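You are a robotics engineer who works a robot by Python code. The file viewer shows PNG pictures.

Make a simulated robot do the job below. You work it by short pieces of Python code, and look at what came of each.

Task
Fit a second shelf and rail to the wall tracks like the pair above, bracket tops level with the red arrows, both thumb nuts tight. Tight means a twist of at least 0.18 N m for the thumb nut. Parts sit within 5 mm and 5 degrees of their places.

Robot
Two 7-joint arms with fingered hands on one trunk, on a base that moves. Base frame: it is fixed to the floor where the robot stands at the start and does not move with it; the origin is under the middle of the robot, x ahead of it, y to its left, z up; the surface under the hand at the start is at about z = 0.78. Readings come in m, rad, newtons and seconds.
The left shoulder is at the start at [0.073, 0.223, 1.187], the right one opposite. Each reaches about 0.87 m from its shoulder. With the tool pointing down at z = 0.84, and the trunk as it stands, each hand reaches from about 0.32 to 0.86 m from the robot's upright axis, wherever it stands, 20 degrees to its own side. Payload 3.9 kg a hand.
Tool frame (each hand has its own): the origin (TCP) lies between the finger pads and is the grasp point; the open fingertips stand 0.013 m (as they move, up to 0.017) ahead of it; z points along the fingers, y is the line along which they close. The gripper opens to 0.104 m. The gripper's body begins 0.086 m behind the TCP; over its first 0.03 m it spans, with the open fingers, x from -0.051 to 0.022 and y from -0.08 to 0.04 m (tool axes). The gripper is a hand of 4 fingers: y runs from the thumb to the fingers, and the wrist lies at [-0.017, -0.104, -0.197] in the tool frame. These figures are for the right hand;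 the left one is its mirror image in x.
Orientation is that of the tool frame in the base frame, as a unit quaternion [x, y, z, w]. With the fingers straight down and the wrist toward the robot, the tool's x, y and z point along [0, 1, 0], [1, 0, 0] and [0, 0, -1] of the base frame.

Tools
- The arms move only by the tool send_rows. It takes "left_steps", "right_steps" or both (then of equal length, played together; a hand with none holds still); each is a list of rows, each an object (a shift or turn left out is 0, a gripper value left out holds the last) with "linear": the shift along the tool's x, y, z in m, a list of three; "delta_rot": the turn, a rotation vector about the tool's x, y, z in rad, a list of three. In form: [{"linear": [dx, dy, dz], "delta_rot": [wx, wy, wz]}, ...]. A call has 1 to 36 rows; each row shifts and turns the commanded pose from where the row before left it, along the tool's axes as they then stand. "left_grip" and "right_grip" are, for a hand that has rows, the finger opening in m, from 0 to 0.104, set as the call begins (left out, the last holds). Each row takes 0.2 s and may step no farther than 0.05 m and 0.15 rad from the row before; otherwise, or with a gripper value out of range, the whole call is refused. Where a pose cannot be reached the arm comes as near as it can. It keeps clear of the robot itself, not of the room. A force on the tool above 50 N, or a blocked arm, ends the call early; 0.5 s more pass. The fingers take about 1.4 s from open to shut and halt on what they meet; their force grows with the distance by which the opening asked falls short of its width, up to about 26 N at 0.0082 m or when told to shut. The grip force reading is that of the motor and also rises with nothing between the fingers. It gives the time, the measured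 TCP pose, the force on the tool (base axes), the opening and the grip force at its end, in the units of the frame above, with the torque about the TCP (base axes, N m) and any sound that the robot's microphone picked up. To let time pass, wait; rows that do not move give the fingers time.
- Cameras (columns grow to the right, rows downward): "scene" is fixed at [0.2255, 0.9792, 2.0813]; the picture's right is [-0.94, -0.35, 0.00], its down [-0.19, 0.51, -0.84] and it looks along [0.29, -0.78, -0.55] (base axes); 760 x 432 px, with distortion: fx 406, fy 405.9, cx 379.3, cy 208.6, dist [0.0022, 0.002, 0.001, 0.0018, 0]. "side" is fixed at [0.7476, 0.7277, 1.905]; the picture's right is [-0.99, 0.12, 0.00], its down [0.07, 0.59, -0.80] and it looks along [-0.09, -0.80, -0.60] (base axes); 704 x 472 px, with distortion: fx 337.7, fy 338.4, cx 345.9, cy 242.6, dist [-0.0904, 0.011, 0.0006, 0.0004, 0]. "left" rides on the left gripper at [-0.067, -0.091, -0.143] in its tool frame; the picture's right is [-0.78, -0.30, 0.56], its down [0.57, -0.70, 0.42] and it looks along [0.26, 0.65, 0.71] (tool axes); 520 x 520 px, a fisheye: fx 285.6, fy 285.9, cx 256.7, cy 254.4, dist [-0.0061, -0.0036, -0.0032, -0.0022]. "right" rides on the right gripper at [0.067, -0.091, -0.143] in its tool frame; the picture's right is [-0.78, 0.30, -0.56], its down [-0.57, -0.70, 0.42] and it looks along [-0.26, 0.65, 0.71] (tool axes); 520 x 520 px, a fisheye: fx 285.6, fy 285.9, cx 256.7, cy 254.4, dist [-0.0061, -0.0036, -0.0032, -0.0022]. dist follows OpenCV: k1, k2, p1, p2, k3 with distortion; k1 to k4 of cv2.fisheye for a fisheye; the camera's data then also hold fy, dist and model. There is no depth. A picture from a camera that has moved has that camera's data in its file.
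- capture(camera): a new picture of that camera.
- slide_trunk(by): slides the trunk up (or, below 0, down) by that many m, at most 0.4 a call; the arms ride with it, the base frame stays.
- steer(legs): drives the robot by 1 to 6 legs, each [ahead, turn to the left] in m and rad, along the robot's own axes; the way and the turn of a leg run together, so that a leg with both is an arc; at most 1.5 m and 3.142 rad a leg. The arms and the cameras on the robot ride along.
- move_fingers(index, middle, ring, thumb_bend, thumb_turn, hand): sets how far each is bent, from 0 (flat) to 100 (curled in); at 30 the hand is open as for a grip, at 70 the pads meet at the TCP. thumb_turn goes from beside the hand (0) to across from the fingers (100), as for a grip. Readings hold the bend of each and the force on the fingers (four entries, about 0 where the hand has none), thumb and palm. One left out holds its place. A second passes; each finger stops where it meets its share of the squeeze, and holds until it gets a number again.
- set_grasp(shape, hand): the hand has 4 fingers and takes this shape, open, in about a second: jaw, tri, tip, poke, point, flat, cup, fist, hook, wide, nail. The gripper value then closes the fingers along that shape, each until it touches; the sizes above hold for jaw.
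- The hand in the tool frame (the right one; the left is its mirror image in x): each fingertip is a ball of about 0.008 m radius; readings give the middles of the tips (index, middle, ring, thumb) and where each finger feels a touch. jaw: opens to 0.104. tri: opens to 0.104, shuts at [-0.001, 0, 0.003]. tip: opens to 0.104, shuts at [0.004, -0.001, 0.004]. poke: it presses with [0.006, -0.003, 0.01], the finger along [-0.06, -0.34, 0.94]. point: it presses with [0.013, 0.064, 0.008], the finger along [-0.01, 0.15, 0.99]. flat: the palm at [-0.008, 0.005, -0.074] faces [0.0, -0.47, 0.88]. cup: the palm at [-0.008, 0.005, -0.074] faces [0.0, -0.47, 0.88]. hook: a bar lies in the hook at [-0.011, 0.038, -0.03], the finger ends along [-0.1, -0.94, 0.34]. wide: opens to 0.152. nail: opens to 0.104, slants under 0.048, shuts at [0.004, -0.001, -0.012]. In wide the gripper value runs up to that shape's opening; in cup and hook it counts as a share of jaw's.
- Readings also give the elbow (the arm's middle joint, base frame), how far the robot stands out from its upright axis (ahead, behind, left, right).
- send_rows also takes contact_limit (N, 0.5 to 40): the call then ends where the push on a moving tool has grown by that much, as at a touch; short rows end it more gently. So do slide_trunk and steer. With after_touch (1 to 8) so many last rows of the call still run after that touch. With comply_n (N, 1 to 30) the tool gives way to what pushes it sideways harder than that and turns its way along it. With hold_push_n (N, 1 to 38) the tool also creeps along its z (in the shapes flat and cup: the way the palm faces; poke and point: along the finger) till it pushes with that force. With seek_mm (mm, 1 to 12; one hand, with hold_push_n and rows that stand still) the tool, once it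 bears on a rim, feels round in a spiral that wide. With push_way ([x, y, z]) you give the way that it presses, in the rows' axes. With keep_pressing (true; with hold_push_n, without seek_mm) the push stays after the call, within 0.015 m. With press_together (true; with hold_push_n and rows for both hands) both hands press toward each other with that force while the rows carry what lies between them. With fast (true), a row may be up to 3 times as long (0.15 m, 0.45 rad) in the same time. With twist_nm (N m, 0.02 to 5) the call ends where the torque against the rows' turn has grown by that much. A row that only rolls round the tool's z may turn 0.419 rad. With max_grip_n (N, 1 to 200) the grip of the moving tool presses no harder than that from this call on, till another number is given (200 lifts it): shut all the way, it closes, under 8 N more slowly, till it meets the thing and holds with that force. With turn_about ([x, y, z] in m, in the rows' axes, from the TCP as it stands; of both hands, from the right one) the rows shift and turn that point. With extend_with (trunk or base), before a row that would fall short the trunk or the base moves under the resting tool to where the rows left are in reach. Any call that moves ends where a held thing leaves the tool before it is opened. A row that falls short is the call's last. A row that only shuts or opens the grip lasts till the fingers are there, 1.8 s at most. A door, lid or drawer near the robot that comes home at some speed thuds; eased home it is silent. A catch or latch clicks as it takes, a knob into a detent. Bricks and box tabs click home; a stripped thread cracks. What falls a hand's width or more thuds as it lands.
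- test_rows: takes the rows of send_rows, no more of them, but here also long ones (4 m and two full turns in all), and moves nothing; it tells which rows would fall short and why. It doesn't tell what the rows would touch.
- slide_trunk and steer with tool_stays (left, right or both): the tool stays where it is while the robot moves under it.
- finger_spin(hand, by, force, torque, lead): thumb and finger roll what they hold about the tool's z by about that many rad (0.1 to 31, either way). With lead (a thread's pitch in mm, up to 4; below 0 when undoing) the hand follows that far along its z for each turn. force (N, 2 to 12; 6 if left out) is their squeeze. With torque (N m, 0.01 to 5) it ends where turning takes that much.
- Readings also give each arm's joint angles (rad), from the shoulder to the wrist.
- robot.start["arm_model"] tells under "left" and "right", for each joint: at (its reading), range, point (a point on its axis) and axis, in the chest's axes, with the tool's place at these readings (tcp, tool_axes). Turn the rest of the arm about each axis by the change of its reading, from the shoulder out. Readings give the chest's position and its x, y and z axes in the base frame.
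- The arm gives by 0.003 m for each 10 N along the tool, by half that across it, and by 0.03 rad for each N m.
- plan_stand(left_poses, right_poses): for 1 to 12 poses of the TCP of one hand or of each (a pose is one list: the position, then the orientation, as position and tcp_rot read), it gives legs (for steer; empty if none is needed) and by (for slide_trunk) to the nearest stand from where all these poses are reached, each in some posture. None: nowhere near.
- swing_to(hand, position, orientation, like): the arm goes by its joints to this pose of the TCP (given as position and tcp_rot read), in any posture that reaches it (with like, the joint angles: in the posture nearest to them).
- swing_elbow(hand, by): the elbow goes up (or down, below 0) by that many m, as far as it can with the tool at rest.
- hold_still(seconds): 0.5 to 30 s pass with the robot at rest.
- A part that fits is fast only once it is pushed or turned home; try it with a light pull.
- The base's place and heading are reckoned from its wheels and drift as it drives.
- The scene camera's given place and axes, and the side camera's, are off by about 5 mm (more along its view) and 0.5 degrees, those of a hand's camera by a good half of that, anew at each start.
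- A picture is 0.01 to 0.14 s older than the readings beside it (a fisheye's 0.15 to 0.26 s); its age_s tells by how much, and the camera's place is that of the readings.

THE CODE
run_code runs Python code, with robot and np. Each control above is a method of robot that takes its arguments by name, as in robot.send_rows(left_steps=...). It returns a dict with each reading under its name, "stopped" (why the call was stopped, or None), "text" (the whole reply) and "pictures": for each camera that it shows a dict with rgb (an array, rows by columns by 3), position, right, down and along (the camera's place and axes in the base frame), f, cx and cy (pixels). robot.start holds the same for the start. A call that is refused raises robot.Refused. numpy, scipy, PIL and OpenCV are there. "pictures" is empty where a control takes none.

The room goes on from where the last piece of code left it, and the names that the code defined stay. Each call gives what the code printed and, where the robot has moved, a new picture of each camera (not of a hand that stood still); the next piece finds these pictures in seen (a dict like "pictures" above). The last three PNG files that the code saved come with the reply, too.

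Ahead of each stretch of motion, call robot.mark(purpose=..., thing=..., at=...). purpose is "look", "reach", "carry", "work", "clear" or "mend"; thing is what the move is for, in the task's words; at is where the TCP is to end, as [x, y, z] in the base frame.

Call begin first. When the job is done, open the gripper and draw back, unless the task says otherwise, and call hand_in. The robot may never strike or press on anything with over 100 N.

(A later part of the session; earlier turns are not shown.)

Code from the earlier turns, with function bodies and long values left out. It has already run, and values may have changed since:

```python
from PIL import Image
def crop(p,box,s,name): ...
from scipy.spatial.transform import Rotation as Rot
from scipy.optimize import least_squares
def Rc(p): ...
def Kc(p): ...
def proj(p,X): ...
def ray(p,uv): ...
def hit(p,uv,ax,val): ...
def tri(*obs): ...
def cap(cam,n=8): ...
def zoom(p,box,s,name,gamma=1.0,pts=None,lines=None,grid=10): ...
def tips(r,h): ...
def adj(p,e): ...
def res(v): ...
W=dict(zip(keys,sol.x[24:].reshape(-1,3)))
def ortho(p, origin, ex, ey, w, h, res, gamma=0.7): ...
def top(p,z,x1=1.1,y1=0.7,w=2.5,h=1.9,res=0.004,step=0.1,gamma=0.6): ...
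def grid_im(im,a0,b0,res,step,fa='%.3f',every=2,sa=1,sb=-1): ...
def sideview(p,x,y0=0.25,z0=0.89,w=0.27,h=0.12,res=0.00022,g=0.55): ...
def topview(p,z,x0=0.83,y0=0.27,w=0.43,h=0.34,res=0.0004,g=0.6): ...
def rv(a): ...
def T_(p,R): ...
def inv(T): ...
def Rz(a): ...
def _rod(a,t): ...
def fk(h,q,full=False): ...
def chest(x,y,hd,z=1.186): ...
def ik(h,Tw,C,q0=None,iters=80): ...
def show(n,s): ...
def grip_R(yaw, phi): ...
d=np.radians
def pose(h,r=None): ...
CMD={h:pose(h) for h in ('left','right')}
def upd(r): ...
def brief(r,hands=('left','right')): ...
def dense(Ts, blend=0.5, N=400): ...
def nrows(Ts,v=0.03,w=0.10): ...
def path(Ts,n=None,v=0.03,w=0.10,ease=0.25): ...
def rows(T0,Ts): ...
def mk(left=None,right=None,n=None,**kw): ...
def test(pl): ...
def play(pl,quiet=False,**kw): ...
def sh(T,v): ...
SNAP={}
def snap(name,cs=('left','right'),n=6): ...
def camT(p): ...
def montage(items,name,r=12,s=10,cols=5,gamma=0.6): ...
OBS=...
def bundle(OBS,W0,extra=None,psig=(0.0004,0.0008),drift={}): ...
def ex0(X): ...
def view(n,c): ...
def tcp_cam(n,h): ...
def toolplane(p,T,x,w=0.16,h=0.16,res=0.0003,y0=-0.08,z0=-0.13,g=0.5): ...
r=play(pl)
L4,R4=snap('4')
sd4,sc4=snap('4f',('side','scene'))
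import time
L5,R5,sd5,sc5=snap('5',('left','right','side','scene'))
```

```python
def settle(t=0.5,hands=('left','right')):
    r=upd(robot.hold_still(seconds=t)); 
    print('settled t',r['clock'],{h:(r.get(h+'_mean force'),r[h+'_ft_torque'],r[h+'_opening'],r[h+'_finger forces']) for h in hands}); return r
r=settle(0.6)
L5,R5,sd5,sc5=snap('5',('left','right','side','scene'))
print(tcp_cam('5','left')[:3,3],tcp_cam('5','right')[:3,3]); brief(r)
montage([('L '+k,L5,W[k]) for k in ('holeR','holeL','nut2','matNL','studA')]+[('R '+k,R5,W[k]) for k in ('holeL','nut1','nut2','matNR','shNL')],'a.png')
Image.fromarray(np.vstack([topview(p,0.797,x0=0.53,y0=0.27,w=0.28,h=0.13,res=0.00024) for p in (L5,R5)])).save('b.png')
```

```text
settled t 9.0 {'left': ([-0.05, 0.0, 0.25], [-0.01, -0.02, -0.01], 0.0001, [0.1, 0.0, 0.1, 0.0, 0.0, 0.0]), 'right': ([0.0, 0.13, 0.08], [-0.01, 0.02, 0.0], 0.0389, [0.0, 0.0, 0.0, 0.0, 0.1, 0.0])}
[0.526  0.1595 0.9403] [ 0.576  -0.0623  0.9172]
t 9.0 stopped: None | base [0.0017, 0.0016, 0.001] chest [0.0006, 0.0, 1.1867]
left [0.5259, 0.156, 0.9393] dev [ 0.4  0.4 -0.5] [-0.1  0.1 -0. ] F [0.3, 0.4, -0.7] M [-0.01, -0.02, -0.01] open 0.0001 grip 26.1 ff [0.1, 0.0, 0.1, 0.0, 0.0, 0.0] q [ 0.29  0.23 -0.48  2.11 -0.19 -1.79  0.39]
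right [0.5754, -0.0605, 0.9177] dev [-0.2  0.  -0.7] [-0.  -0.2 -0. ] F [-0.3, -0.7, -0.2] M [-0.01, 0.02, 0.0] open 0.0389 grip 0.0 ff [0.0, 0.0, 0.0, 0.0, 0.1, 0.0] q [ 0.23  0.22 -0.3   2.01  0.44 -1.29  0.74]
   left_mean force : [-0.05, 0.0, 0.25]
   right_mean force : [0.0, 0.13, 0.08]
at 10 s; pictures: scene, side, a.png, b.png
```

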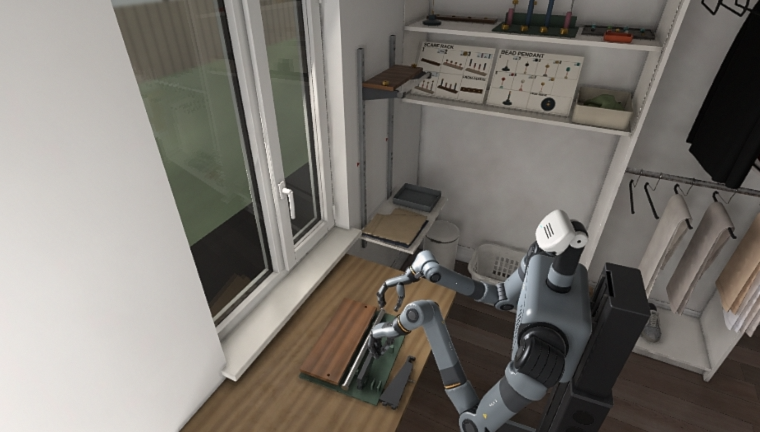

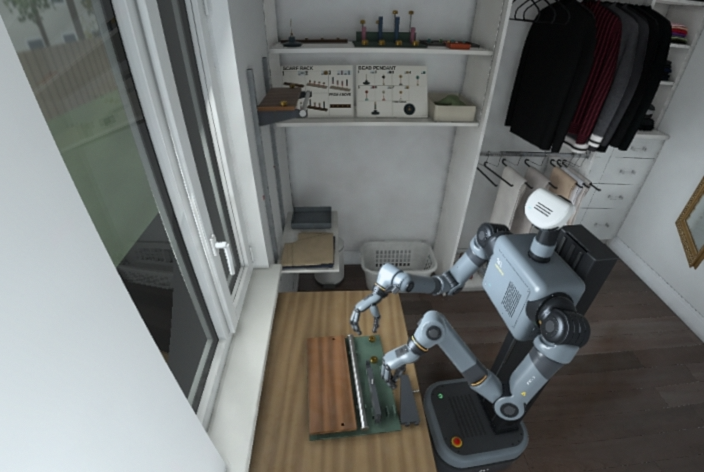

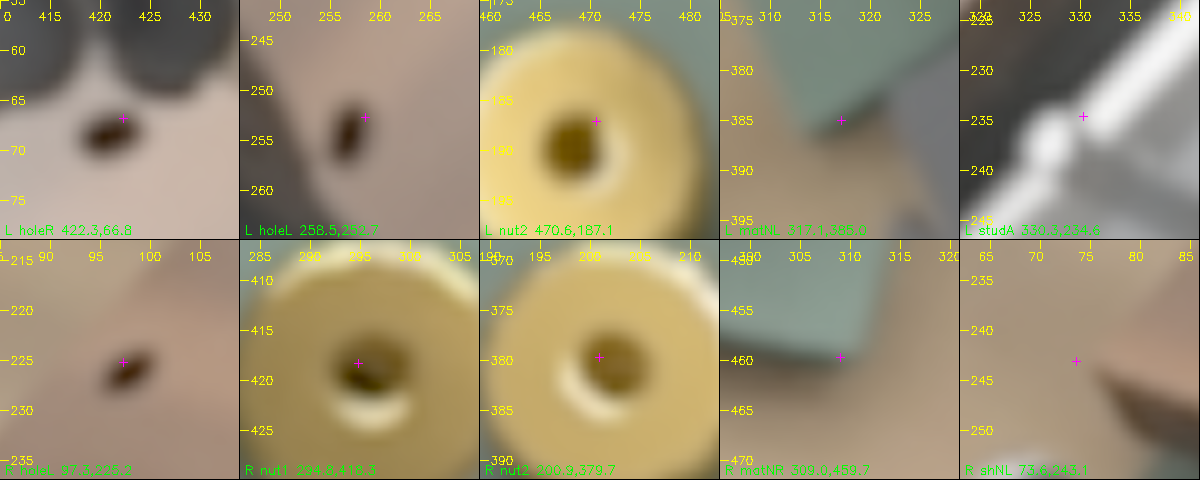

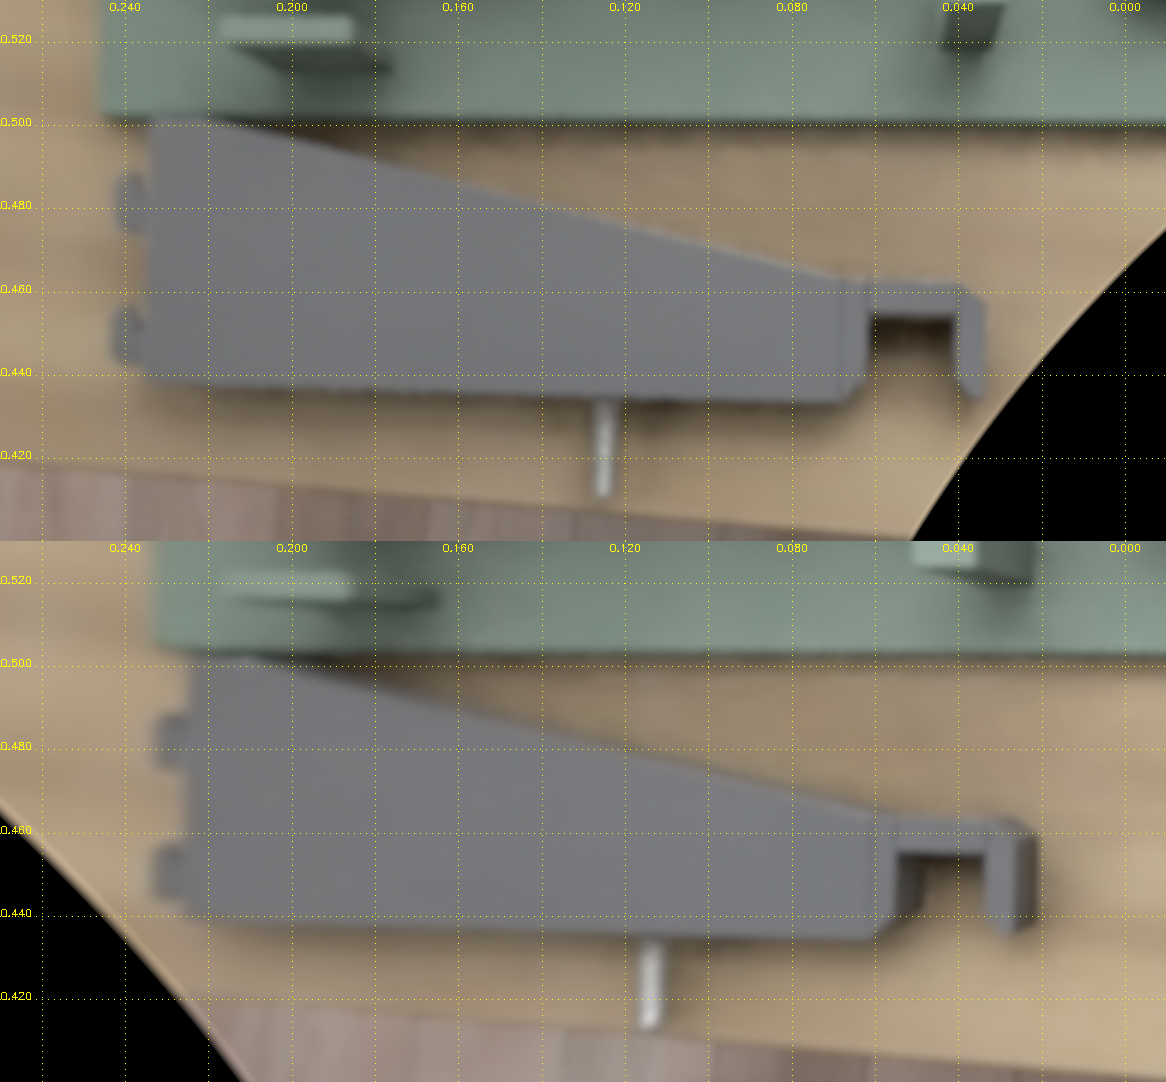

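```python
def from_top(p,z,x,y): return tuple(proj(p,[x,y,z])[0])
def tv(p,px,py,z=0.797,x0=0.53,y0=0.27,res=0.00024): return from_top(p,z,x0-py*res,y0-px*res)
OBS+=[('5','left','holeR',(421.0,68.5)),('5','left','holeL',(256.9,254.2)),('5','left','nut2',(468.2,189.7)),('5','left','matNL',(313.7,386.8)),
('5','right','holeL',(97.9,226.0)),('5','right','nut1',(296.2,418.6)),('5','right','nut2',(202.4,380.3)),('5','right','matNR',(310.3,459.6)),('5','right','shNL',(75.3,244.0))]
new={'B_topback':((146,381),(187,921-541)),'B_studtip':((603,497),(649,1029-541)),'B_n1':((870,316),(896,853-541)),'B_n2':((955,317),(986,855-541)),'B_topfront':((842,403),(870,939-541))}
for k,(a,b) in new.items():
    ua,ub=tv(L5,*a),tv(R5,*b); OBS+=[('5','left',k,ua),('5','right',k,ub)]; W[k]=tri((L5,ua),(R5,ub))[0]
E,N_,G_,W2=bundle(OBS,W,ex0,psig=(0.001,0.0012)); W.update(W2)
print(E)
for k in list(new)+['holeL','holeR','nut1','nut2','matNL','studA','studB']: print(k,W[k])
def viewN(n,c): return adj(SNAP[n][c],E[c]+N_.get((n,c),0))
Image.fromarray(np.vstack([topview(viewN('5',c),0.7965,x0=0.53,y0=0.27,w=0.28,h=0.13,res=0.00024) for c in ('left','right')])).save('b.png')
Image.fromarray(np.vstack([topview(viewN('5',c),0.85,x0=0.62,y0=0.24,w=0.24,h=0.07,res=0.00022) for c in ('left','right')])).save('c.png')
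```

```text
('0', 'scene') rms 0.16 [] 
('0', 'side') rms 0.17 [] 
('0', 'left') rms 0.15 [] [-1.   0.7  0.3 -0.  -0.4  0.1]
('0', 'right') rms 0.12 [] [-0.2 -0.1 -0.2 -0.  -0.   0.1]
('1', 'left') rms 0.23 [] [-0.3  0.   0.  -0.5 -0.   0.9]
('1', 'right') rms 0.22 [] [ 0.7  0.5  0.6 -0.1  0.3 -0.3]
('5', 'left') rms 0.15 [] [ 2.3 -1.8 -0.8  0.2  0.3 -1.5]
('5', 'right') rms 0.16 [] [-0.6 -0.4 -0.3  0.1 -0.1  0.7]
{'scene': array([-0.0002, -0.0001,  0.0023, -0.0028,  0.0001, -0.0046]), 'side': array([ 0.001 , -0.0004, -0.0005,  0.006 ,  0.0022, -0.0027]), 'left': array([-0.0004, -0.0013, -0.0038, -0.0026, -0.0014, -0.0015]), 'right': array([-0.0006, -0.0005, -0.0003, -0.0002,  0.0014,  0.0037])}
B_topback [0.4391 0.2333 0.7917]
B_studtip [0.4109 0.124  0.7866]
B_n1 [0.4552 0.0581 0.7947]
B_n2 [0.4549 0.0374 0.7926]
B_topfront [0.4343 0.0648 0.794 ]
holeL [0.6958 0.2247 0.8154]
holeR [ 0.694  -0.115   0.8153]
nut1 [ 0.5392 -0.1127  0.8013]
nut2 [ 0.5497 -0.0161  0.8014]
matNL [0.5057 0.249  0.7843]
studA [0.5807 0.1108 0.8736]
studB [0.5305 0.1108 0.8733]
at 10 s; pictures: b.png, c.png
```

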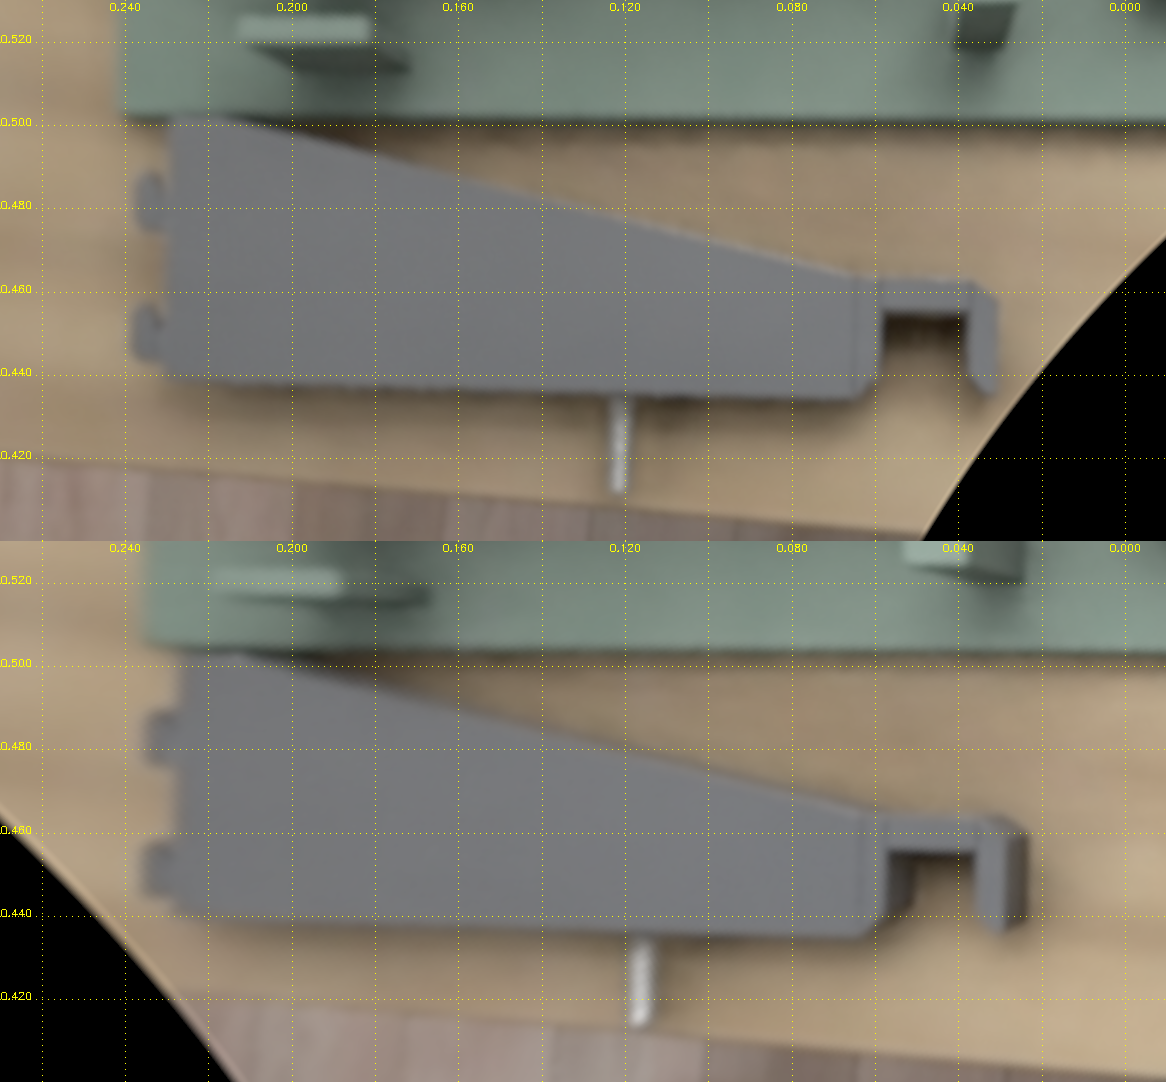

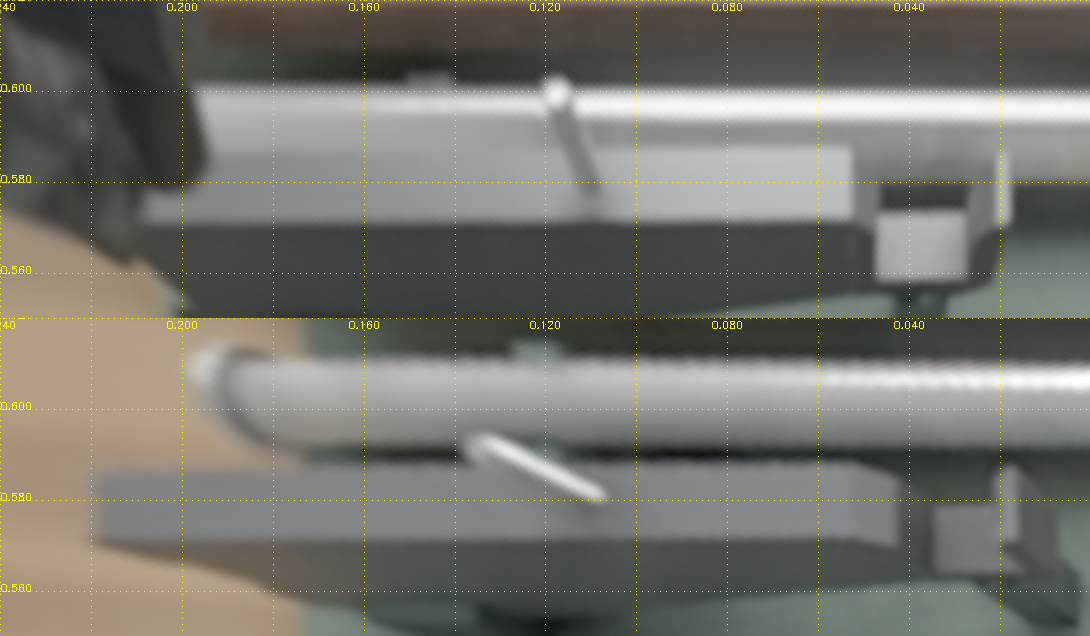

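```python
def best_tcp(n,h):
    st=SNAP[n]['st']; Cc=T_(st['chest position'],np.array(st['chest axes']).T)
    Ts=[pose(h,st),tcp_cam(n,h),Cc@fk(h,st[h+'_joint angles'])]
    return T_(np.mean([T[:3,3] for T in Ts],0),Rot.from_matrix([T[:3,:3] for T in Ts]).mean().as_matrix())
for h in CMD: print(h,CMD[h][:3,3],best_tcp('5',h)[:3,3])
gL=T_([0.580,0.141,0.8245],grip_R(d(0.3),d(12)))
robot.mark(purpose='reach',thing='bracket',at=gL[:3,3].tolist())
r=play(mk(left=[sh(gL,[0,0,0.075]),sh(gL,[0,0,0.045])],n=6),left_grip=0.034)
r=play(mk(left=gL,n=5,ease=0),contact_limit=5)
print(r['left_fingertips'])
```

```text
left [0.5255 0.1556 0.9398] [0.5256 0.1577 0.9395]
right [ 0.5756 -0.0605  0.9184] [ 0.5755 -0.0611  0.9177]
t 11.6 stopped: None | base [0.0017, 0.0016, 0.001] chest [0.0003, 0.0003, 1.1868]
left [0.5804, 0.1437, 0.8692] dev [ 0.4  2.7 -0.3] [0.  0.1 0.1] F [0.2, 0.8, 0.1] M [0.01, 0.01, 0.0] open 0.0314 grip 0.1 ff [0.0, 0.0, 0.1, 0.0, 0.0, 0.0] q [ 0.33  0.22 -0.49  1.83 -0.15 -1.55  0.5 ]
   left joints allow a turn about the tool's z of : [4.014, -1.396]
t 13.8 stopped: None | base [0.0017, 0.0016, 0.001] chest [0.0005, 0.0004, 1.1868]
left [0.5783, 0.1439, 0.8249] dev [-1.7  2.9  0.4] [0.  0.1 0.1] F [0.2, 0.5, 0.4] M [0.0, -0.04, -0.03] open 0.0314 grip 0.1 ff [0.0, 0.0, 0.0, 0.0, 0.0, 0.0] q [ 0.27  0.22 -0.52  1.76 -0.18 -1.44  0.55]
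   left joints allow a turn about the tool's z of : [3.84, -1.396]
[[-0.0086, 0.0242, 0.0029], [0.0118, 0.0254, 0.0037], [0.0321, 0.0252, 0.0001], [-0.0004, -0.0248, 0.0028]]
at 14 s; pictures: scene, left, side
```

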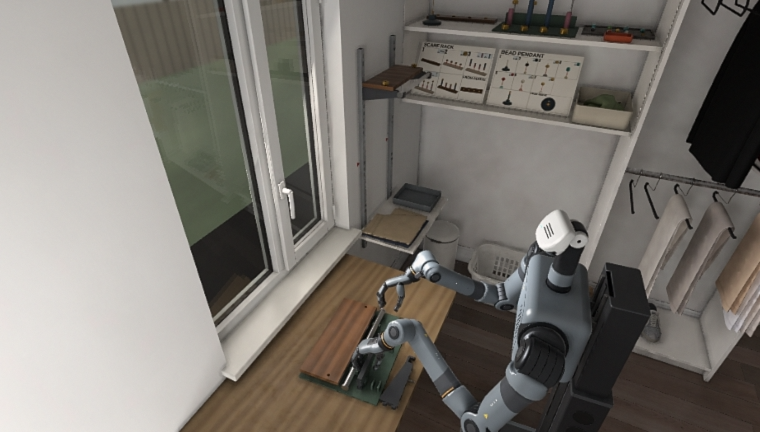

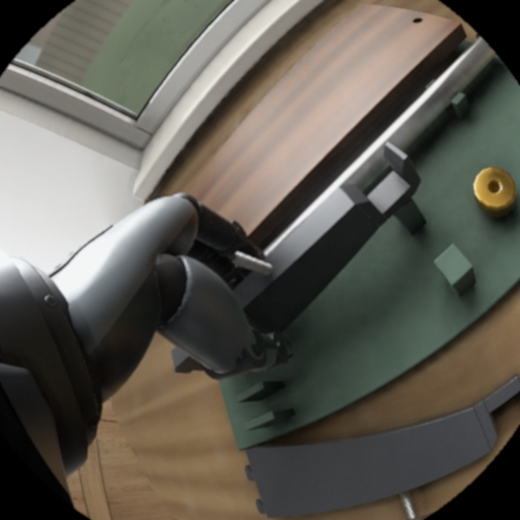

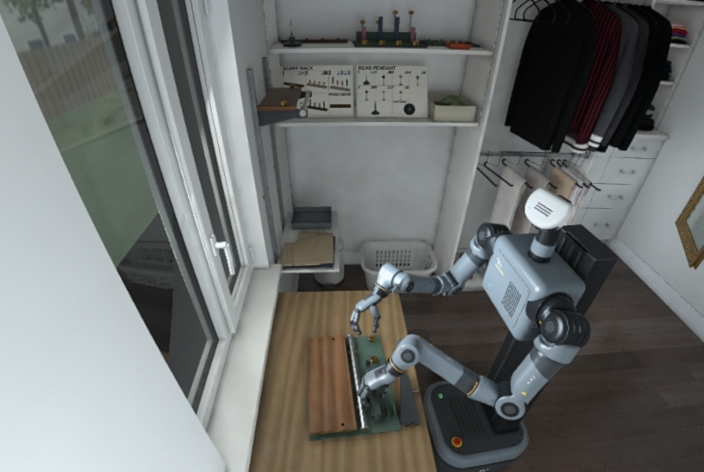

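```python
CMD['left'][:3,3]+=[-0.0005,0.0026,0]
robot.mark(purpose='reach',thing='bracket',at=CMD['left'][:3,3].tolist())
r=play({'left':[CMD['left'].copy()]},left_grip=0.0)
print(r['left_fingertips'])
La,=snap('6',('left',))
robot.mark(purpose='carry',thing='bracket',at=sh(CMD['left'],[0,0,0.006])[:3,3].tolist())
T1=sh(CMD['left'],[0,0,0.006])
r=play({'left':[sh(T1,[0,0,-0.003]),T1,T1,T1,T1,T1]})
print(r['left_fingertips'])
Lb,=snap('7',('left',))
def pair(a,b,box,s,name,g=0.55):
    A=zoom(a,box,s,None,g,grid=20); B=zoom(b,box,s,None,g,grid=20); C=A.copy(); C[...,0]=A.mean(2); C[...,1]=B.mean(2); C[...,2]=B.mean(2)
    Image.fromarray(np.hstack([B,C])).save(name)
pair(La,Lb,(160,130,430,400),2.6,'a.png')
```

```text
t 15.5 stopped: None | base [0.0017, 0.0016, 0.001] chest [0.0007, 0.0003, 1.1869]
left [0.5789, 0.144, 0.8256] dev [-0.6  0.4  1.1] [-0.2 -0.1  0.4] F [1.1, -0.4, 1.5] M [-0.06, -0.08, -0.09] open 0.0079 grip 26.5 ff [16.8, 6.1, 4.4, 0.0, 24.8, 0.0] q [ 0.27  0.22 -0.52  1.76 -0.18 -1.44  0.54]
   left_mean force : [1.49, -0.33, 0.22]
   left_touch : [[-0.0079, 0.0069, 0.005], [0.0106, 0.0078, 0.0038], [0.0311, 0.007, 0.0015], [-0.0008, -0.0093, 0.0016]]
   right_mean force : [0.1, -0.15, 0.23]
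   left joints allow a turn about the tool's z of : [3.84, -1.396]
[[-0.008, 0.012, 0.0047], [0.0107, 0.013, 0.0037], [0.0318, 0.0142, 0.0], [0.0003, -0.014, 0.0021]]
t 16.9 stopped: None | base [0.0017, 0.0016, 0.001] chest [0.001, 0.0005, 1.1868]
left [0.5798, 0.1436, 0.8281] dev [ 0.3  0.  -2.4] [-0.1  0.   0.3] F [1.7, -0.7, -0.7] M [-0.03, -0.06, -0.09] open 0.0078 grip 26.0 ff [16.9, 5.6, 4.2, 0.1, 24.7, 0.0] q [ 0.28  0.22 -0.52  1.77 -0.18 -1.44  0.54]
   left_mean force : [1.91, -0.1, -2.06]
   left_touch : [[-0.0086, 0.0064, 0.0053], [0.012, 0.0073, 0.0037], [0.031, 0.0079, 0.0007], [0.0009, -0.009, 0.0016]]
   right_mean force : [-0.04, 0.19, -0.16]
   left joints allow a turn about the tool's z of : [3.84, -1.396]
[[-0.008, 0.012, 0.0047], [0.0107, 0.013, 0.0037], [0.0318, 0.0142, 0.0], [0.0003, -0.014, 0.0021]]
at 17 s; pictures: scene, left, side, a.png
```

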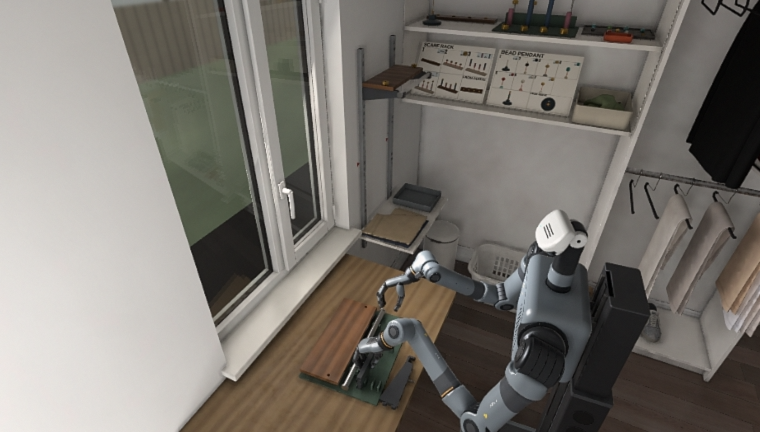

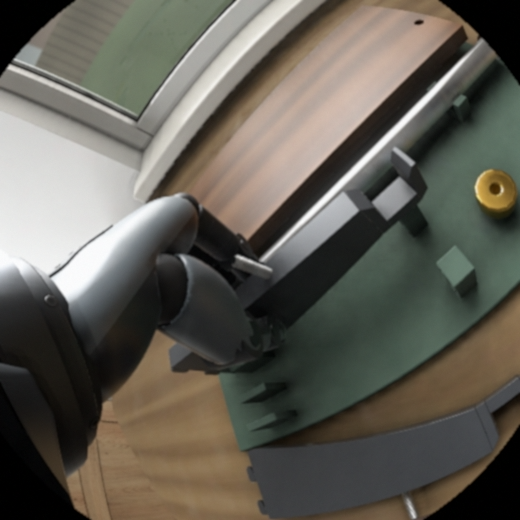

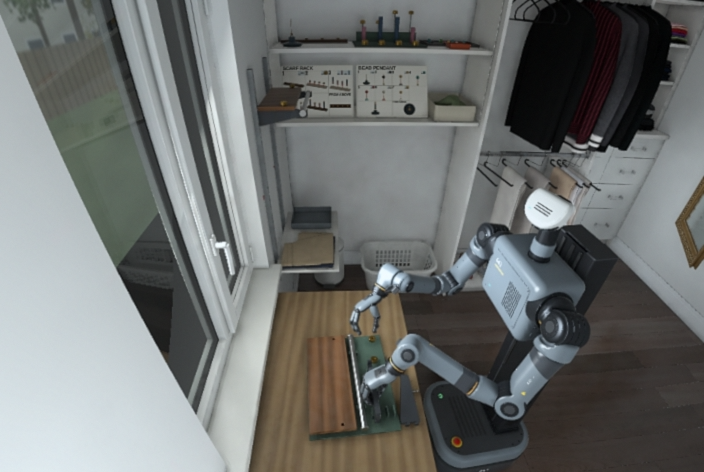

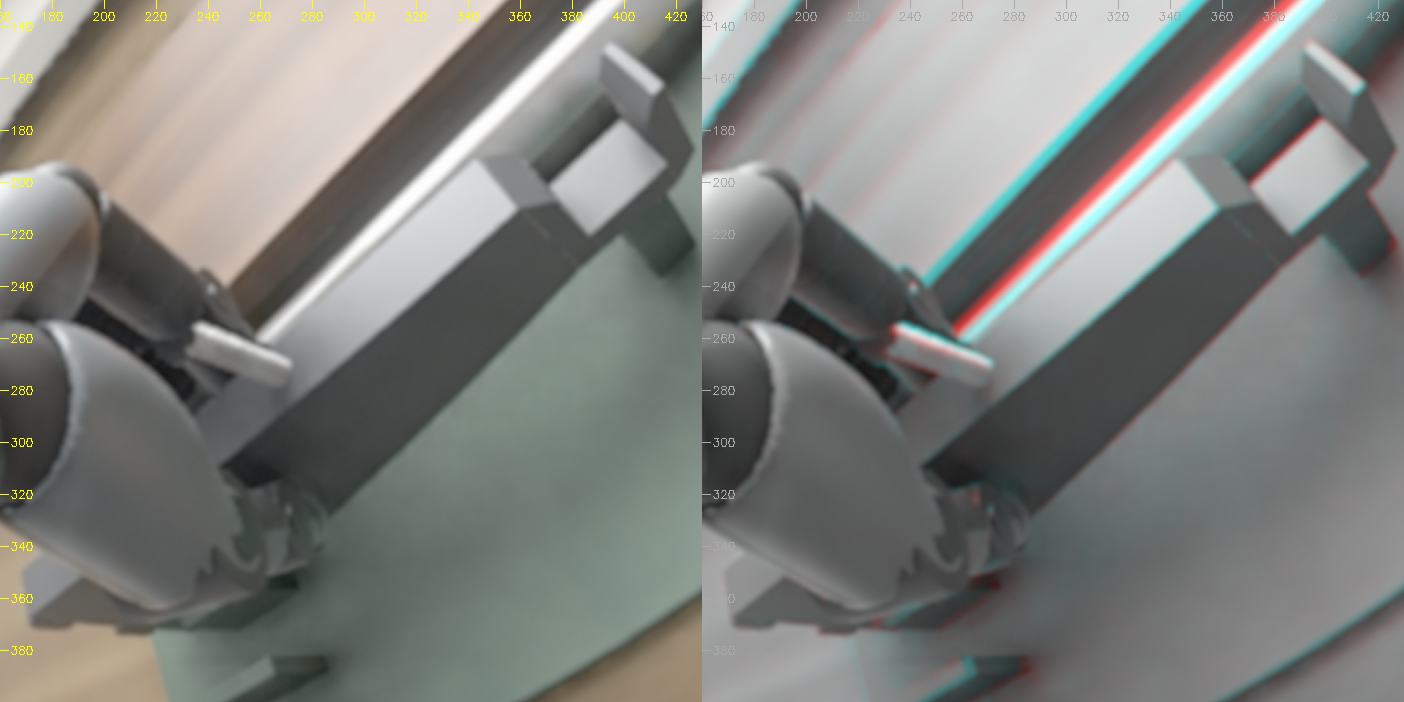

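```python
from scipy.ndimage import map_coordinates, gaussian_filter
# bracket frame: origin at the top of the back face, x toward the wall, y left, z up (m)
BP=dict(w=0.016,h=0.064,flat=0.014,u1=0.168,hb=0.0295,n0=0.1735,n1=0.194,nd=0.0218,L=0.2015,ch=0.0055,stud=0.110,sl=0.025,hk=0.008,td=0.001,tw=0.002)
def br_profile(B):
    return np.array([(0,0),(B['u1'],0),(B['n0'],B['ch']),(B['n0'],B['nd']),(B['n1'],B['nd']),(B['n1'],B['ch']+.001),(B['L']-B['tw'],B['td']),(B['L'],B['td']),(B['L'],B['hb']-.005),(B['L']-.006,B['hb']),(B['u1'],B['hb']),(B['flat'],B['h']),(0,B['h'])])
def prism(pr,y0,y1):
    n=len(pr); A=np.c_[-pr[:,0],np.full(n,y0),-pr[:,1]]; Bq=np.c_[-pr[:,0],np.full(n,y1),-pr[:,1]]
    ed=[(A[i],A[(i+1)%n]) for i in range(n)]+[(Bq[i],Bq[(i+1)%n]) for i in range(n)]+[(A[i],Bq[i]) for i in range(n)]
    return ed
def hook_prof(v0,B): return np.array([(0,v0),(-B['hk']+.002,v0),(-B['hk'],v0+.003),(-B['hk'],v0+.011),(-B['hk']+.003,v0+.014),(-.003,v0+.014),(-.003,v0+.008),(0,v0+.008)])
def br_lines(T,B=None,hooks=True):
    B=B or BP; ed=prism(br_profile(B),-B['w']/2,B['w']/2)
    if hooks:
        for v0 in (.004,.036):
            for s in (-1,1): ed+=prism(hook_prof(v0,B),s*B['w']/2,s*B['w']/2)[:8]
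    ed.append((np.array([-B['stud'],0,0]),np.array([-B['stud'],0,B['sl']])))
    return [np.array(e)@T[:3,:3].T+T[:3,3] for e in ed]
from matplotlib.path import Path as MPath
def br_visible(X,o,B):
    pr=br_profile(B); mp=MPath(pr); dv=o-X; dv/=np.linalg.norm(dv,axis=1)[:,None]
    s=np.r_[np.arange(0.0008,0.02,0.0008),np.arange(0.02,0.2,0.002)]
    Q=X[:,None]+dv[:,None]*s[None,:,None]
    ins=(np.abs(Q[...,1])<B['w']/2-1e-4)&mp.contains_points(np.c_[-Q[...,0].ravel(),-Q[...,2].ravel()],radius=0).reshape(Q.shape[:2])
    return ~ins.any(1)
def prep(p,sig=0.7):
    if '_g' not in p:
        im=np.sqrt(np.clip(p.get('rgbf',p['rgb']).astype(np.float32),1,255))*16
        p['_g']=[gaussian_filter(im[...,c],sig) for c in range(3)]
    return p['_g']
def edge_search(p,q,nv,rng,thr=1.5,sign=None):
    g=prep(p); s=np.arange(-rng-1,rng+1.01,0.25); Q=q[:,None]+nv[:,None]*s[None,:,None]; tv_=np.c_[-nv[:,1],nv[:,0]]
    Pf=np.mean([np.stack([map_coordinates(c,[Q[...,1]+k*tv_[:,1:2],Q[...,0]+k*tv_[:,0:1]],order=3,mode='nearest',prefilter=False) for c in g],-1) for k in(-.8,0,.8)],0)
    G=(Pf[:,2:]-Pf[:,:-2])*2; s=s[1:-1]
    Gm=np.linalg.norm(G,axis=2)/np.sqrt(3)
    if sign is not None: Gm=Gm*(G.sum(2)*np.asarray(sign).reshape(-1,1)>0)
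    pk=np.zeros_like(Gm); m=(Gm[:,1:-1]>Gm[:,:-2])&(Gm[:,1:-1]>=Gm[:,2:]); pk[:,1:-1]=Gm[:,1:-1]*m
    sc_=np.sqrt(pk)*np.exp(-0.5*(s/(0.8*rng))**2); i=np.clip(sc_.argmax(1),1,len(s)-2); j=np.arange(len(i))
    a,b,c=Gm[j,i-1],Gm[j,i],Gm[j,i+1]; off=s[i]+0.25*np.clip(0.5*(a-c)/np.minimum(a-2*b+c,-1e-9),-1,1)
    return off,(pk[j,i]>thr)&(np.abs(off)<=rng)
HM={'left':[(0,235),(100,215),(150,193),(190,188),(205,202),(243,230),(258,255),(262,290),(280,308),(292,335),(285,355),(250,366),(222,370),(195,352),(150,335),(100,440),(60,480),(0,520)]}
HM['right']=[(519-x,y) for x,y in HM['left']]
def dT(v): return T_(v[:3],rv(v[3:6]))
def br_samples(B,step=0.003):
    out=[]
    for k,(a,b) in enumerate(prism(br_profile(B),-B['w']/2,B['w']/2)):
        out.append((a,b))
    return out
def br_fit(views,B=None,free=(),rngs=(5,3,2,1.5,1.5),thr=1.5,verbose=True,prior=None):
    # views: list of dict(p, T, mask, gid); views with the same gid share one pose
    B=dict(B or BP); gids=sorted({v['gid'] for v in views}); Ts={v['gid']:v['T'].copy() for v in views}; Tin=dict(Ts)
    ed0=br_samples(B); idx=[]; 
    for k,(a,b) in enumerate(ed0):
        Ln=np.linalg.norm(b-a)
        if Ln<0.004: continue
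        n=max(2,int(Ln/(0.004 if Ln>0.05 else 0.0022))); idx+=[(k,t) for t in np.linspace(.0015/Ln,1-.0015/Ln,n)]
    kk=np.array([i[0] for i in idx]); tt=np.array([i[1] for i in idx])[:,None]
    def pts_(B): e=np.array(br_samples(B)); return e[kk,0]*(1-tt)+e[kk,1]*tt,e[kk,1]-e[kk,0]
    cen=T_([-0.08,0,-0.024],np.eye(3))
    for rng in rngs:
        X,D=pts_(B); data=[]
        for v in views:
            T=Ts[v['gid']]; p=v['p']; Xw=X@T[:3,:3].T+T[:3,3]; q=proj(p,Xw); tq=proj(p,Xw+1e-3*D@T[:3,:3].T)-q; tq/=np.linalg.norm(tq,axis=1)[:,None]; nv=np.c_[-tq[:,1],tq[:,0]]
            H_,W_=p['rgb'].shape[:2]
            ok=br_visible(X,(inv(T)@np.r_[p['position'],1])[:3],B)&(q[:,0]>4)&(q[:,0]<W_-4)&(q[:,1]>4)&(q[:,1]<H_-4)
            if p['model']=='fisheye': ok&=np.hypot(q[:,0]-259.5,q[:,1]-259.5)<305
            for m in v.get('mask',[]): ok&=~MPath(m).contains_points(q)
            i=np.where(ok)[0]; off,g=edge_search(p,q[i],nv[i],rng,thr); i=i[g]
            data.append((i,q[i]+nv[i]*off[g,None],nv[i]))
        def un(x):
            B2=dict(B)
            for j,f in enumerate(free): B2[f]=B[f]+x[6*len(gids)+j]
            return {g:Ts[g]@cen@dT(x[6*j:6*j+6])@inv(cen) for j,g in enumerate(gids)},B2
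        def res(x):
            T2,B2=un(x); X,_=pts_(B2); r=[]
            for v,(i,m,nv) in zip(views,data):
                T=T2[v['gid']]; r.append(((proj(v['p'],X[i]@T[:3,:3].T+T[:3,3])-m)*nv).sum(1)/0.35)
            r.append(np.array([(B2[f]-BP[f])/0.001 for f in free])); r.append(x[:6*len(gids)]/np.tile([.01]*3+[.15]*3,len(gids)))
            return np.concatenate(r)
        s=least_squares(res,np.zeros(6*len(gids)+len(free)),loss='cauchy',x_scale=0.001); Ts,B=un(s.x)
    if verbose:
        cov=np.linalg.pinv(s.jac.T@s.jac); print('fit n',[len(x[0]) for x in data],'med',round(float(np.median(np.abs(s.fun))*.35),2),'sd',np.round(np.sqrt(np.diag(cov))[:6]*[1e3,1e3,1e3,57,57,57],2))
    return Ts,B
def ypr(T): return np.round(Rot.from_matrix(T[:3,:3]).as_euler('ZYX',degrees=True),2)
TA0=T_([0.580,0.2212,0.848],Rz(d(90.3)))
TB5=T_([0.439,0.2333,0.786],Rz(d(-1.57))@np.array([[0,1,0],[0,0,-1],[-1,0,0.]]).T)
L6=view('6','left'); L7=view('7','left')
vs=[dict(p=viewN('5','left'),T=TB5,gid='B5',mask=[HM['left']]),dict(p=viewN('5','right'),T=TB5,gid='B5'),
    dict(p=viewN('5','left'),T=TA0,gid='A5',mask=[HM['left']]),dict(p=viewN('5','right'),T=TA0,gid='A5'),
    dict(p=viewN('1','left'),T=sh(TA0,[-.05,0,0]),gid='B0',mask=[HM['left']]),dict(p=viewN('0','left'),T=sh(TA0,[-.05,0,0]),gid='B0'),dict(p=viewN('1','right'),T=sh(TA0,[-.05,0,0]),gid='B0'),
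    dict(p=view('2','left'),T=sh(TA0,[-.05,0,0]),gid='B2',mask=[HM['left']]),
    dict(p=L7,T=sh(TA0,[0,0,0.005]),gid='A7',mask=[HM['left']])]
Ts,B2=br_fit(vs,free=('w','h','flat','u1','hb','n0','n1','nd','L','ch','td'))
print({k:round(v*1e3,1) for k,v in B2.items()})
for g,T in Ts.items(): print(g,T[:3,3],ypr(T))
zoom(L7,(160,130,440,400),4,'a.png',0.55,lines=br_lines(Ts['A7'],B2),grid=20)
zoom(vs[0]['p'],(300,270,520,440),5,'b.png',0.55,lines=br_lines(Ts['B5'],B2),grid=20)
```

```text
Traceback (most recent call last):
  File "code28", line 19, in <module>
    from matplotlib.path import Path as MPath
ModuleNotFoundError: No module named 'matplotlib'
at 17 s; pictures: none, as the robot has not moved
```

```python
def inpoly(poly,Q):
    poly=np.array(poly,float); x,y=Q[:,0],Q[:,1]; c=np.zeros(len(Q),bool)
    for (x1,y1),(x2,y2) in zip(poly,np.roll(poly,-1,0)):
        if y1!=y2: c^=((y1>y)!=(y2>y))&(x<(x2-x1)*(y-y1)/(y2-y1)+x1)
    return c
def br_visible(X,o,B):
    pr=br_profile(B); dv=o-X; dv/=np.linalg.norm(dv,axis=1)[:,None]
    s=np.r_[np.arange(0.0008,0.02,0.0008),np.arange(0.02,0.2,0.002)]
    Q=X[:,None]+dv[:,None]*s[None,:,None]
    ins=(np.abs(Q[...,1])<B['w']/2-1e-4)&inpoly(pr,np.c_[-Q[...,0].ravel(),-Q[...,2].ravel()]).reshape(Q.shape[:2])
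    return ~ins.any(1)
def prep(p,sig=0.7):
    if '_g' not in p:
        im=np.sqrt(np.clip(p.get('rgbf',p['rgb']).astype(np.float32),1,255))*16
        p['_g']=[gaussian_filter(im[...,c],sig) for c in range(3)]
    return p['_g']
def edge_search(p,q,nv,rng,thr=1.5,sign=None):
    g=prep(p); s=np.arange(-rng-1,rng+1.01,0.25); Q=q[:,None]+nv[:,None]*s[None,:,None]; tv_=np.c_[-nv[:,1],nv[:,0]]
    Pf=np.mean([np.stack([map_coordinates(c,[Q[...,1]+k*tv_[:,1:2],Q[...,0]+k*tv_[:,0:1]],order=3,mode='nearest',prefilter=False) for c in g],-1) for k in(-.8,0,.8)],0)
    G=(Pf[:,2:]-Pf[:,:-2])*2; s=s[1:-1]
    Gm=np.linalg.norm(G,axis=2)/np.sqrt(3)
    if sign is not None: Gm=Gm*(G.sum(2)*np.asarray(sign).reshape(-1,1)>0)
    pk=np.zeros_like(Gm); m=(Gm[:,1:-1]>Gm[:,:-2])&(Gm[:,1:-1]>=Gm[:,2:]); pk[:,1:-1]=Gm[:,1:-1]*m
    sc_=np.sqrt(pk)*np.exp(-0.5*(s/(0.8*rng))**2); i=np.clip(sc_.argmax(1),1,len(s)-2); j=np.arange(len(i))
    a,b,c=Gm[j,i-1],Gm[j,i],Gm[j,i+1]; off=s[i]+0.25*np.clip(0.5*(a-c)/np.minimum(a-2*b+c,-1e-9),-1,1)
    return off,(pk[j,i]>thr)&(np.abs(off)<=rng)
HM={'left':[(0,235),(100,215),(150,193),(190,188),(205,202),(243,230),(258,255),(262,290),(280,308),(292,335),(285,355),(250,366),(222,370),(195,352),(150,335),(100,440),(60,480),(0,520)]}
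HM['right']=[(519-x,y) for x,y in HM['left']]
def dT(v): return T_(v[:3],rv(v[3:6]))
def br_samples(B): return prism(br_profile(B),-B['w']/2,B['w']/2)
def br_fit(views,B=None,free=(),rngs=(5,3,2,1.5,1.5),thr=1.5,verbose=True):
    B=dict(B or BP); gids=sorted({v['gid'] for v in views}); Ts={v['gid']:v['T'].copy() for v in views}
    ed0=br_samples(B); idx=[]
    for k,(a,b) in enumerate(ed0):
        Ln=np.linalg.norm(b-a)
        if Ln<0.004: continue
        n=max(2,int(Ln/(0.004 if Ln>0.05 else 0.0022))); idx+=[(k,t) for t in np.linspace(.0015/Ln,1-.0015/Ln,n)]
    kk=np.array([i[0] for i in idx]); tt=np.array([i[1] for i in idx])[:,None]
    def pts_(B): e=np.array(br_samples(B)); return e[kk,0]*(1-tt)+e[kk,1]*tt,e[kk,1]-e[kk,0]
    cen=T_([-0.08,0,-0.024],np.eye(3))
    for rng in rngs:
        X,D=pts_(B); data=[]
        for v in views:
            T=Ts[v['gid']]; p=v['p']; Xw=X@T[:3,:3].T+T[:3,3]; q=proj(p,Xw); tq=proj(p,Xw+1e-3*D@T[:3,:3].T)-q; tq/=np.linalg.norm(tq,axis=1)[:,None]; nv=np.c_[-tq[:,1],tq[:,0]]
            H_,W_=p['rgb'].shape[:2]
            ok=br_visible(X,(inv(T)@np.r_[p['position'],1])[:3],B)&(q[:,0]>4)&(q[:,0]<W_-4)&(q[:,1]>4)&(q[:,1]<H_-4)
            if p['model']=='fisheye': ok&=np.hypot(q[:,0]-259.5,q[:,1]-259.5)<305
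            for m in v.get('mask',[]): ok&=~inpoly(m,q)
            i=np.where(ok)[0]; off,g=edge_search(p,q[i],nv[i],rng,thr); i=i[g]
            data.append((i,q[i]+nv[i]*off[g,None],nv[i]))
        def un(x):
            B2=dict(B)
            for j,f in enumerate(free): B2[f]=B[f]+x[6*len(gids)+j]
            return {g:Ts[g]@cen@dT(x[6*j:6*j+6])@inv(cen) for j,g in enumerate(gids)},B2
        def res(x):
            T2,B2=un(x); X,_=pts_(B2); r=[]
            for v,(i,m,nv) in zip(views,data):
                T=T2[v['gid']]; r.append(((proj(v['p'],X[i]@T[:3,:3].T+T[:3,3])-m)*nv).sum(1)/0.35)
            r.append(np.array([(B2[f]-BP[f])/0.001 for f in free])); r.append(x[:6*len(gids)]/np.tile([.01]*3+[.15]*3,len(gids)))
            return np.concatenate(r)
        s=least_squares(res,np.zeros(6*len(gids)+len(free)),loss='cauchy',x_scale=0.001); Ts,B=un(s.x)
    if verbose:
        cov=np.linalg.pinv(s.jac.T@s.jac); print('fit n',[len(x[0]) for x in data],'med',round(float(np.median(np.abs(s.fun))*.35),2),'sd',np.round(np.sqrt(np.diag(cov))[:6]*[1e3,1e3,1e3,57,57,57],2))
    return Ts,B
def ypr(T): return np.round(Rot.from_matrix(T[:3,:3]).as_euler('ZYX',degrees=True),2)
TA0=T_([0.580,0.2212,0.848],Rz(d(90.3)))
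TB5=T_([0.439,0.2333,0.786],Rz(d(-1.57))@np.array([[0,1,0],[0,0,-1],[-1,0,0.]]).T)
L6=view('6','left'); L7=view('7','left')
vs=[dict(p=viewN('5','left'),T=TB5,gid='B5',mask=[HM['left']]),dict(p=viewN('5','right'),T=TB5,gid='B5'),
    dict(p=viewN('5','left'),T=TA0,gid='A5',mask=[HM['left']]),dict(p=viewN('5','right'),T=TA0,gid='A5'),
    dict(p=viewN('1','left'),T=sh(TA0,[-.05,0,0]),gid='B0',mask=[HM['left']]),dict(p=viewN('0','left'),T=sh(TA0,[-.05,0,0]),gid='B0'),dict(p=viewN('1','right'),T=sh(TA0,[-.05,0,0]),gid='B0'),
    dict(p=view('2','left'),T=sh(TA0,[-.05,0,0]),gid='B2',mask=[HM['left']]),
    dict(p=L7,T=sh(TA0,[0,0,0.005]),gid='A7',mask=[HM['left']])]
Ts,B2=br_fit(vs,free=('w','h','flat','u1','hb','n0','n1','nd','L','ch','td'))
print({k:round(v*1e3,1) for k,v in B2.items()})
for g,T in Ts.items(): print(g,T[:3,3],ypr(T))
zoom(L7,(160,130,440,400),4,'a.png',0.55,lines=br_lines(Ts['A7'],B2),grid=20)
zoom(vs[0]['p'],(300,270,520,440),5,'b.png',0.55,lines=br_lines(Ts['B5'],B2),grid=20)
```

```text
fit n [272, 252, 222, 251, 239, 242, 248, 200, 86] med 0.25 sd [0.19 0.09 0.16 0.11 0.09 0.05]
{'w': np.float64(16.1), 'h': np.float64(63.0), 'flat': np.float64(21.0), 'u1': np.float64(167.3), 'hb': np.float64(29.5), 'n0': np.float64(173.6), 'n1': np.float64(195.6), 'nd': np.float64(22.3), 'L': np.float64(202.2), 'ch': np.float64(6.3), 'stud': 110.0, 'sl': 25.0, 'hk': 8.0, 'td': np.float64(3.0), 'tw': 2.0}
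A5 [0.5794 0.2203 0.8491] [90.29  0.08 -0.95]
A7 [0.5805 0.2207 0.8545] [90.36 -0.82  2.84]
B0 [0.5303 0.2203 0.85  ] [89.74 -0.14 -0.24]
B2 [0.5304 0.2214 0.8489] [89.79 -0.21 -0.58]
B5 [0.4393 0.2329 0.7847] [ 88.38   0.15 -90.45]
at 17 s; pictures: a.png, b.png
```

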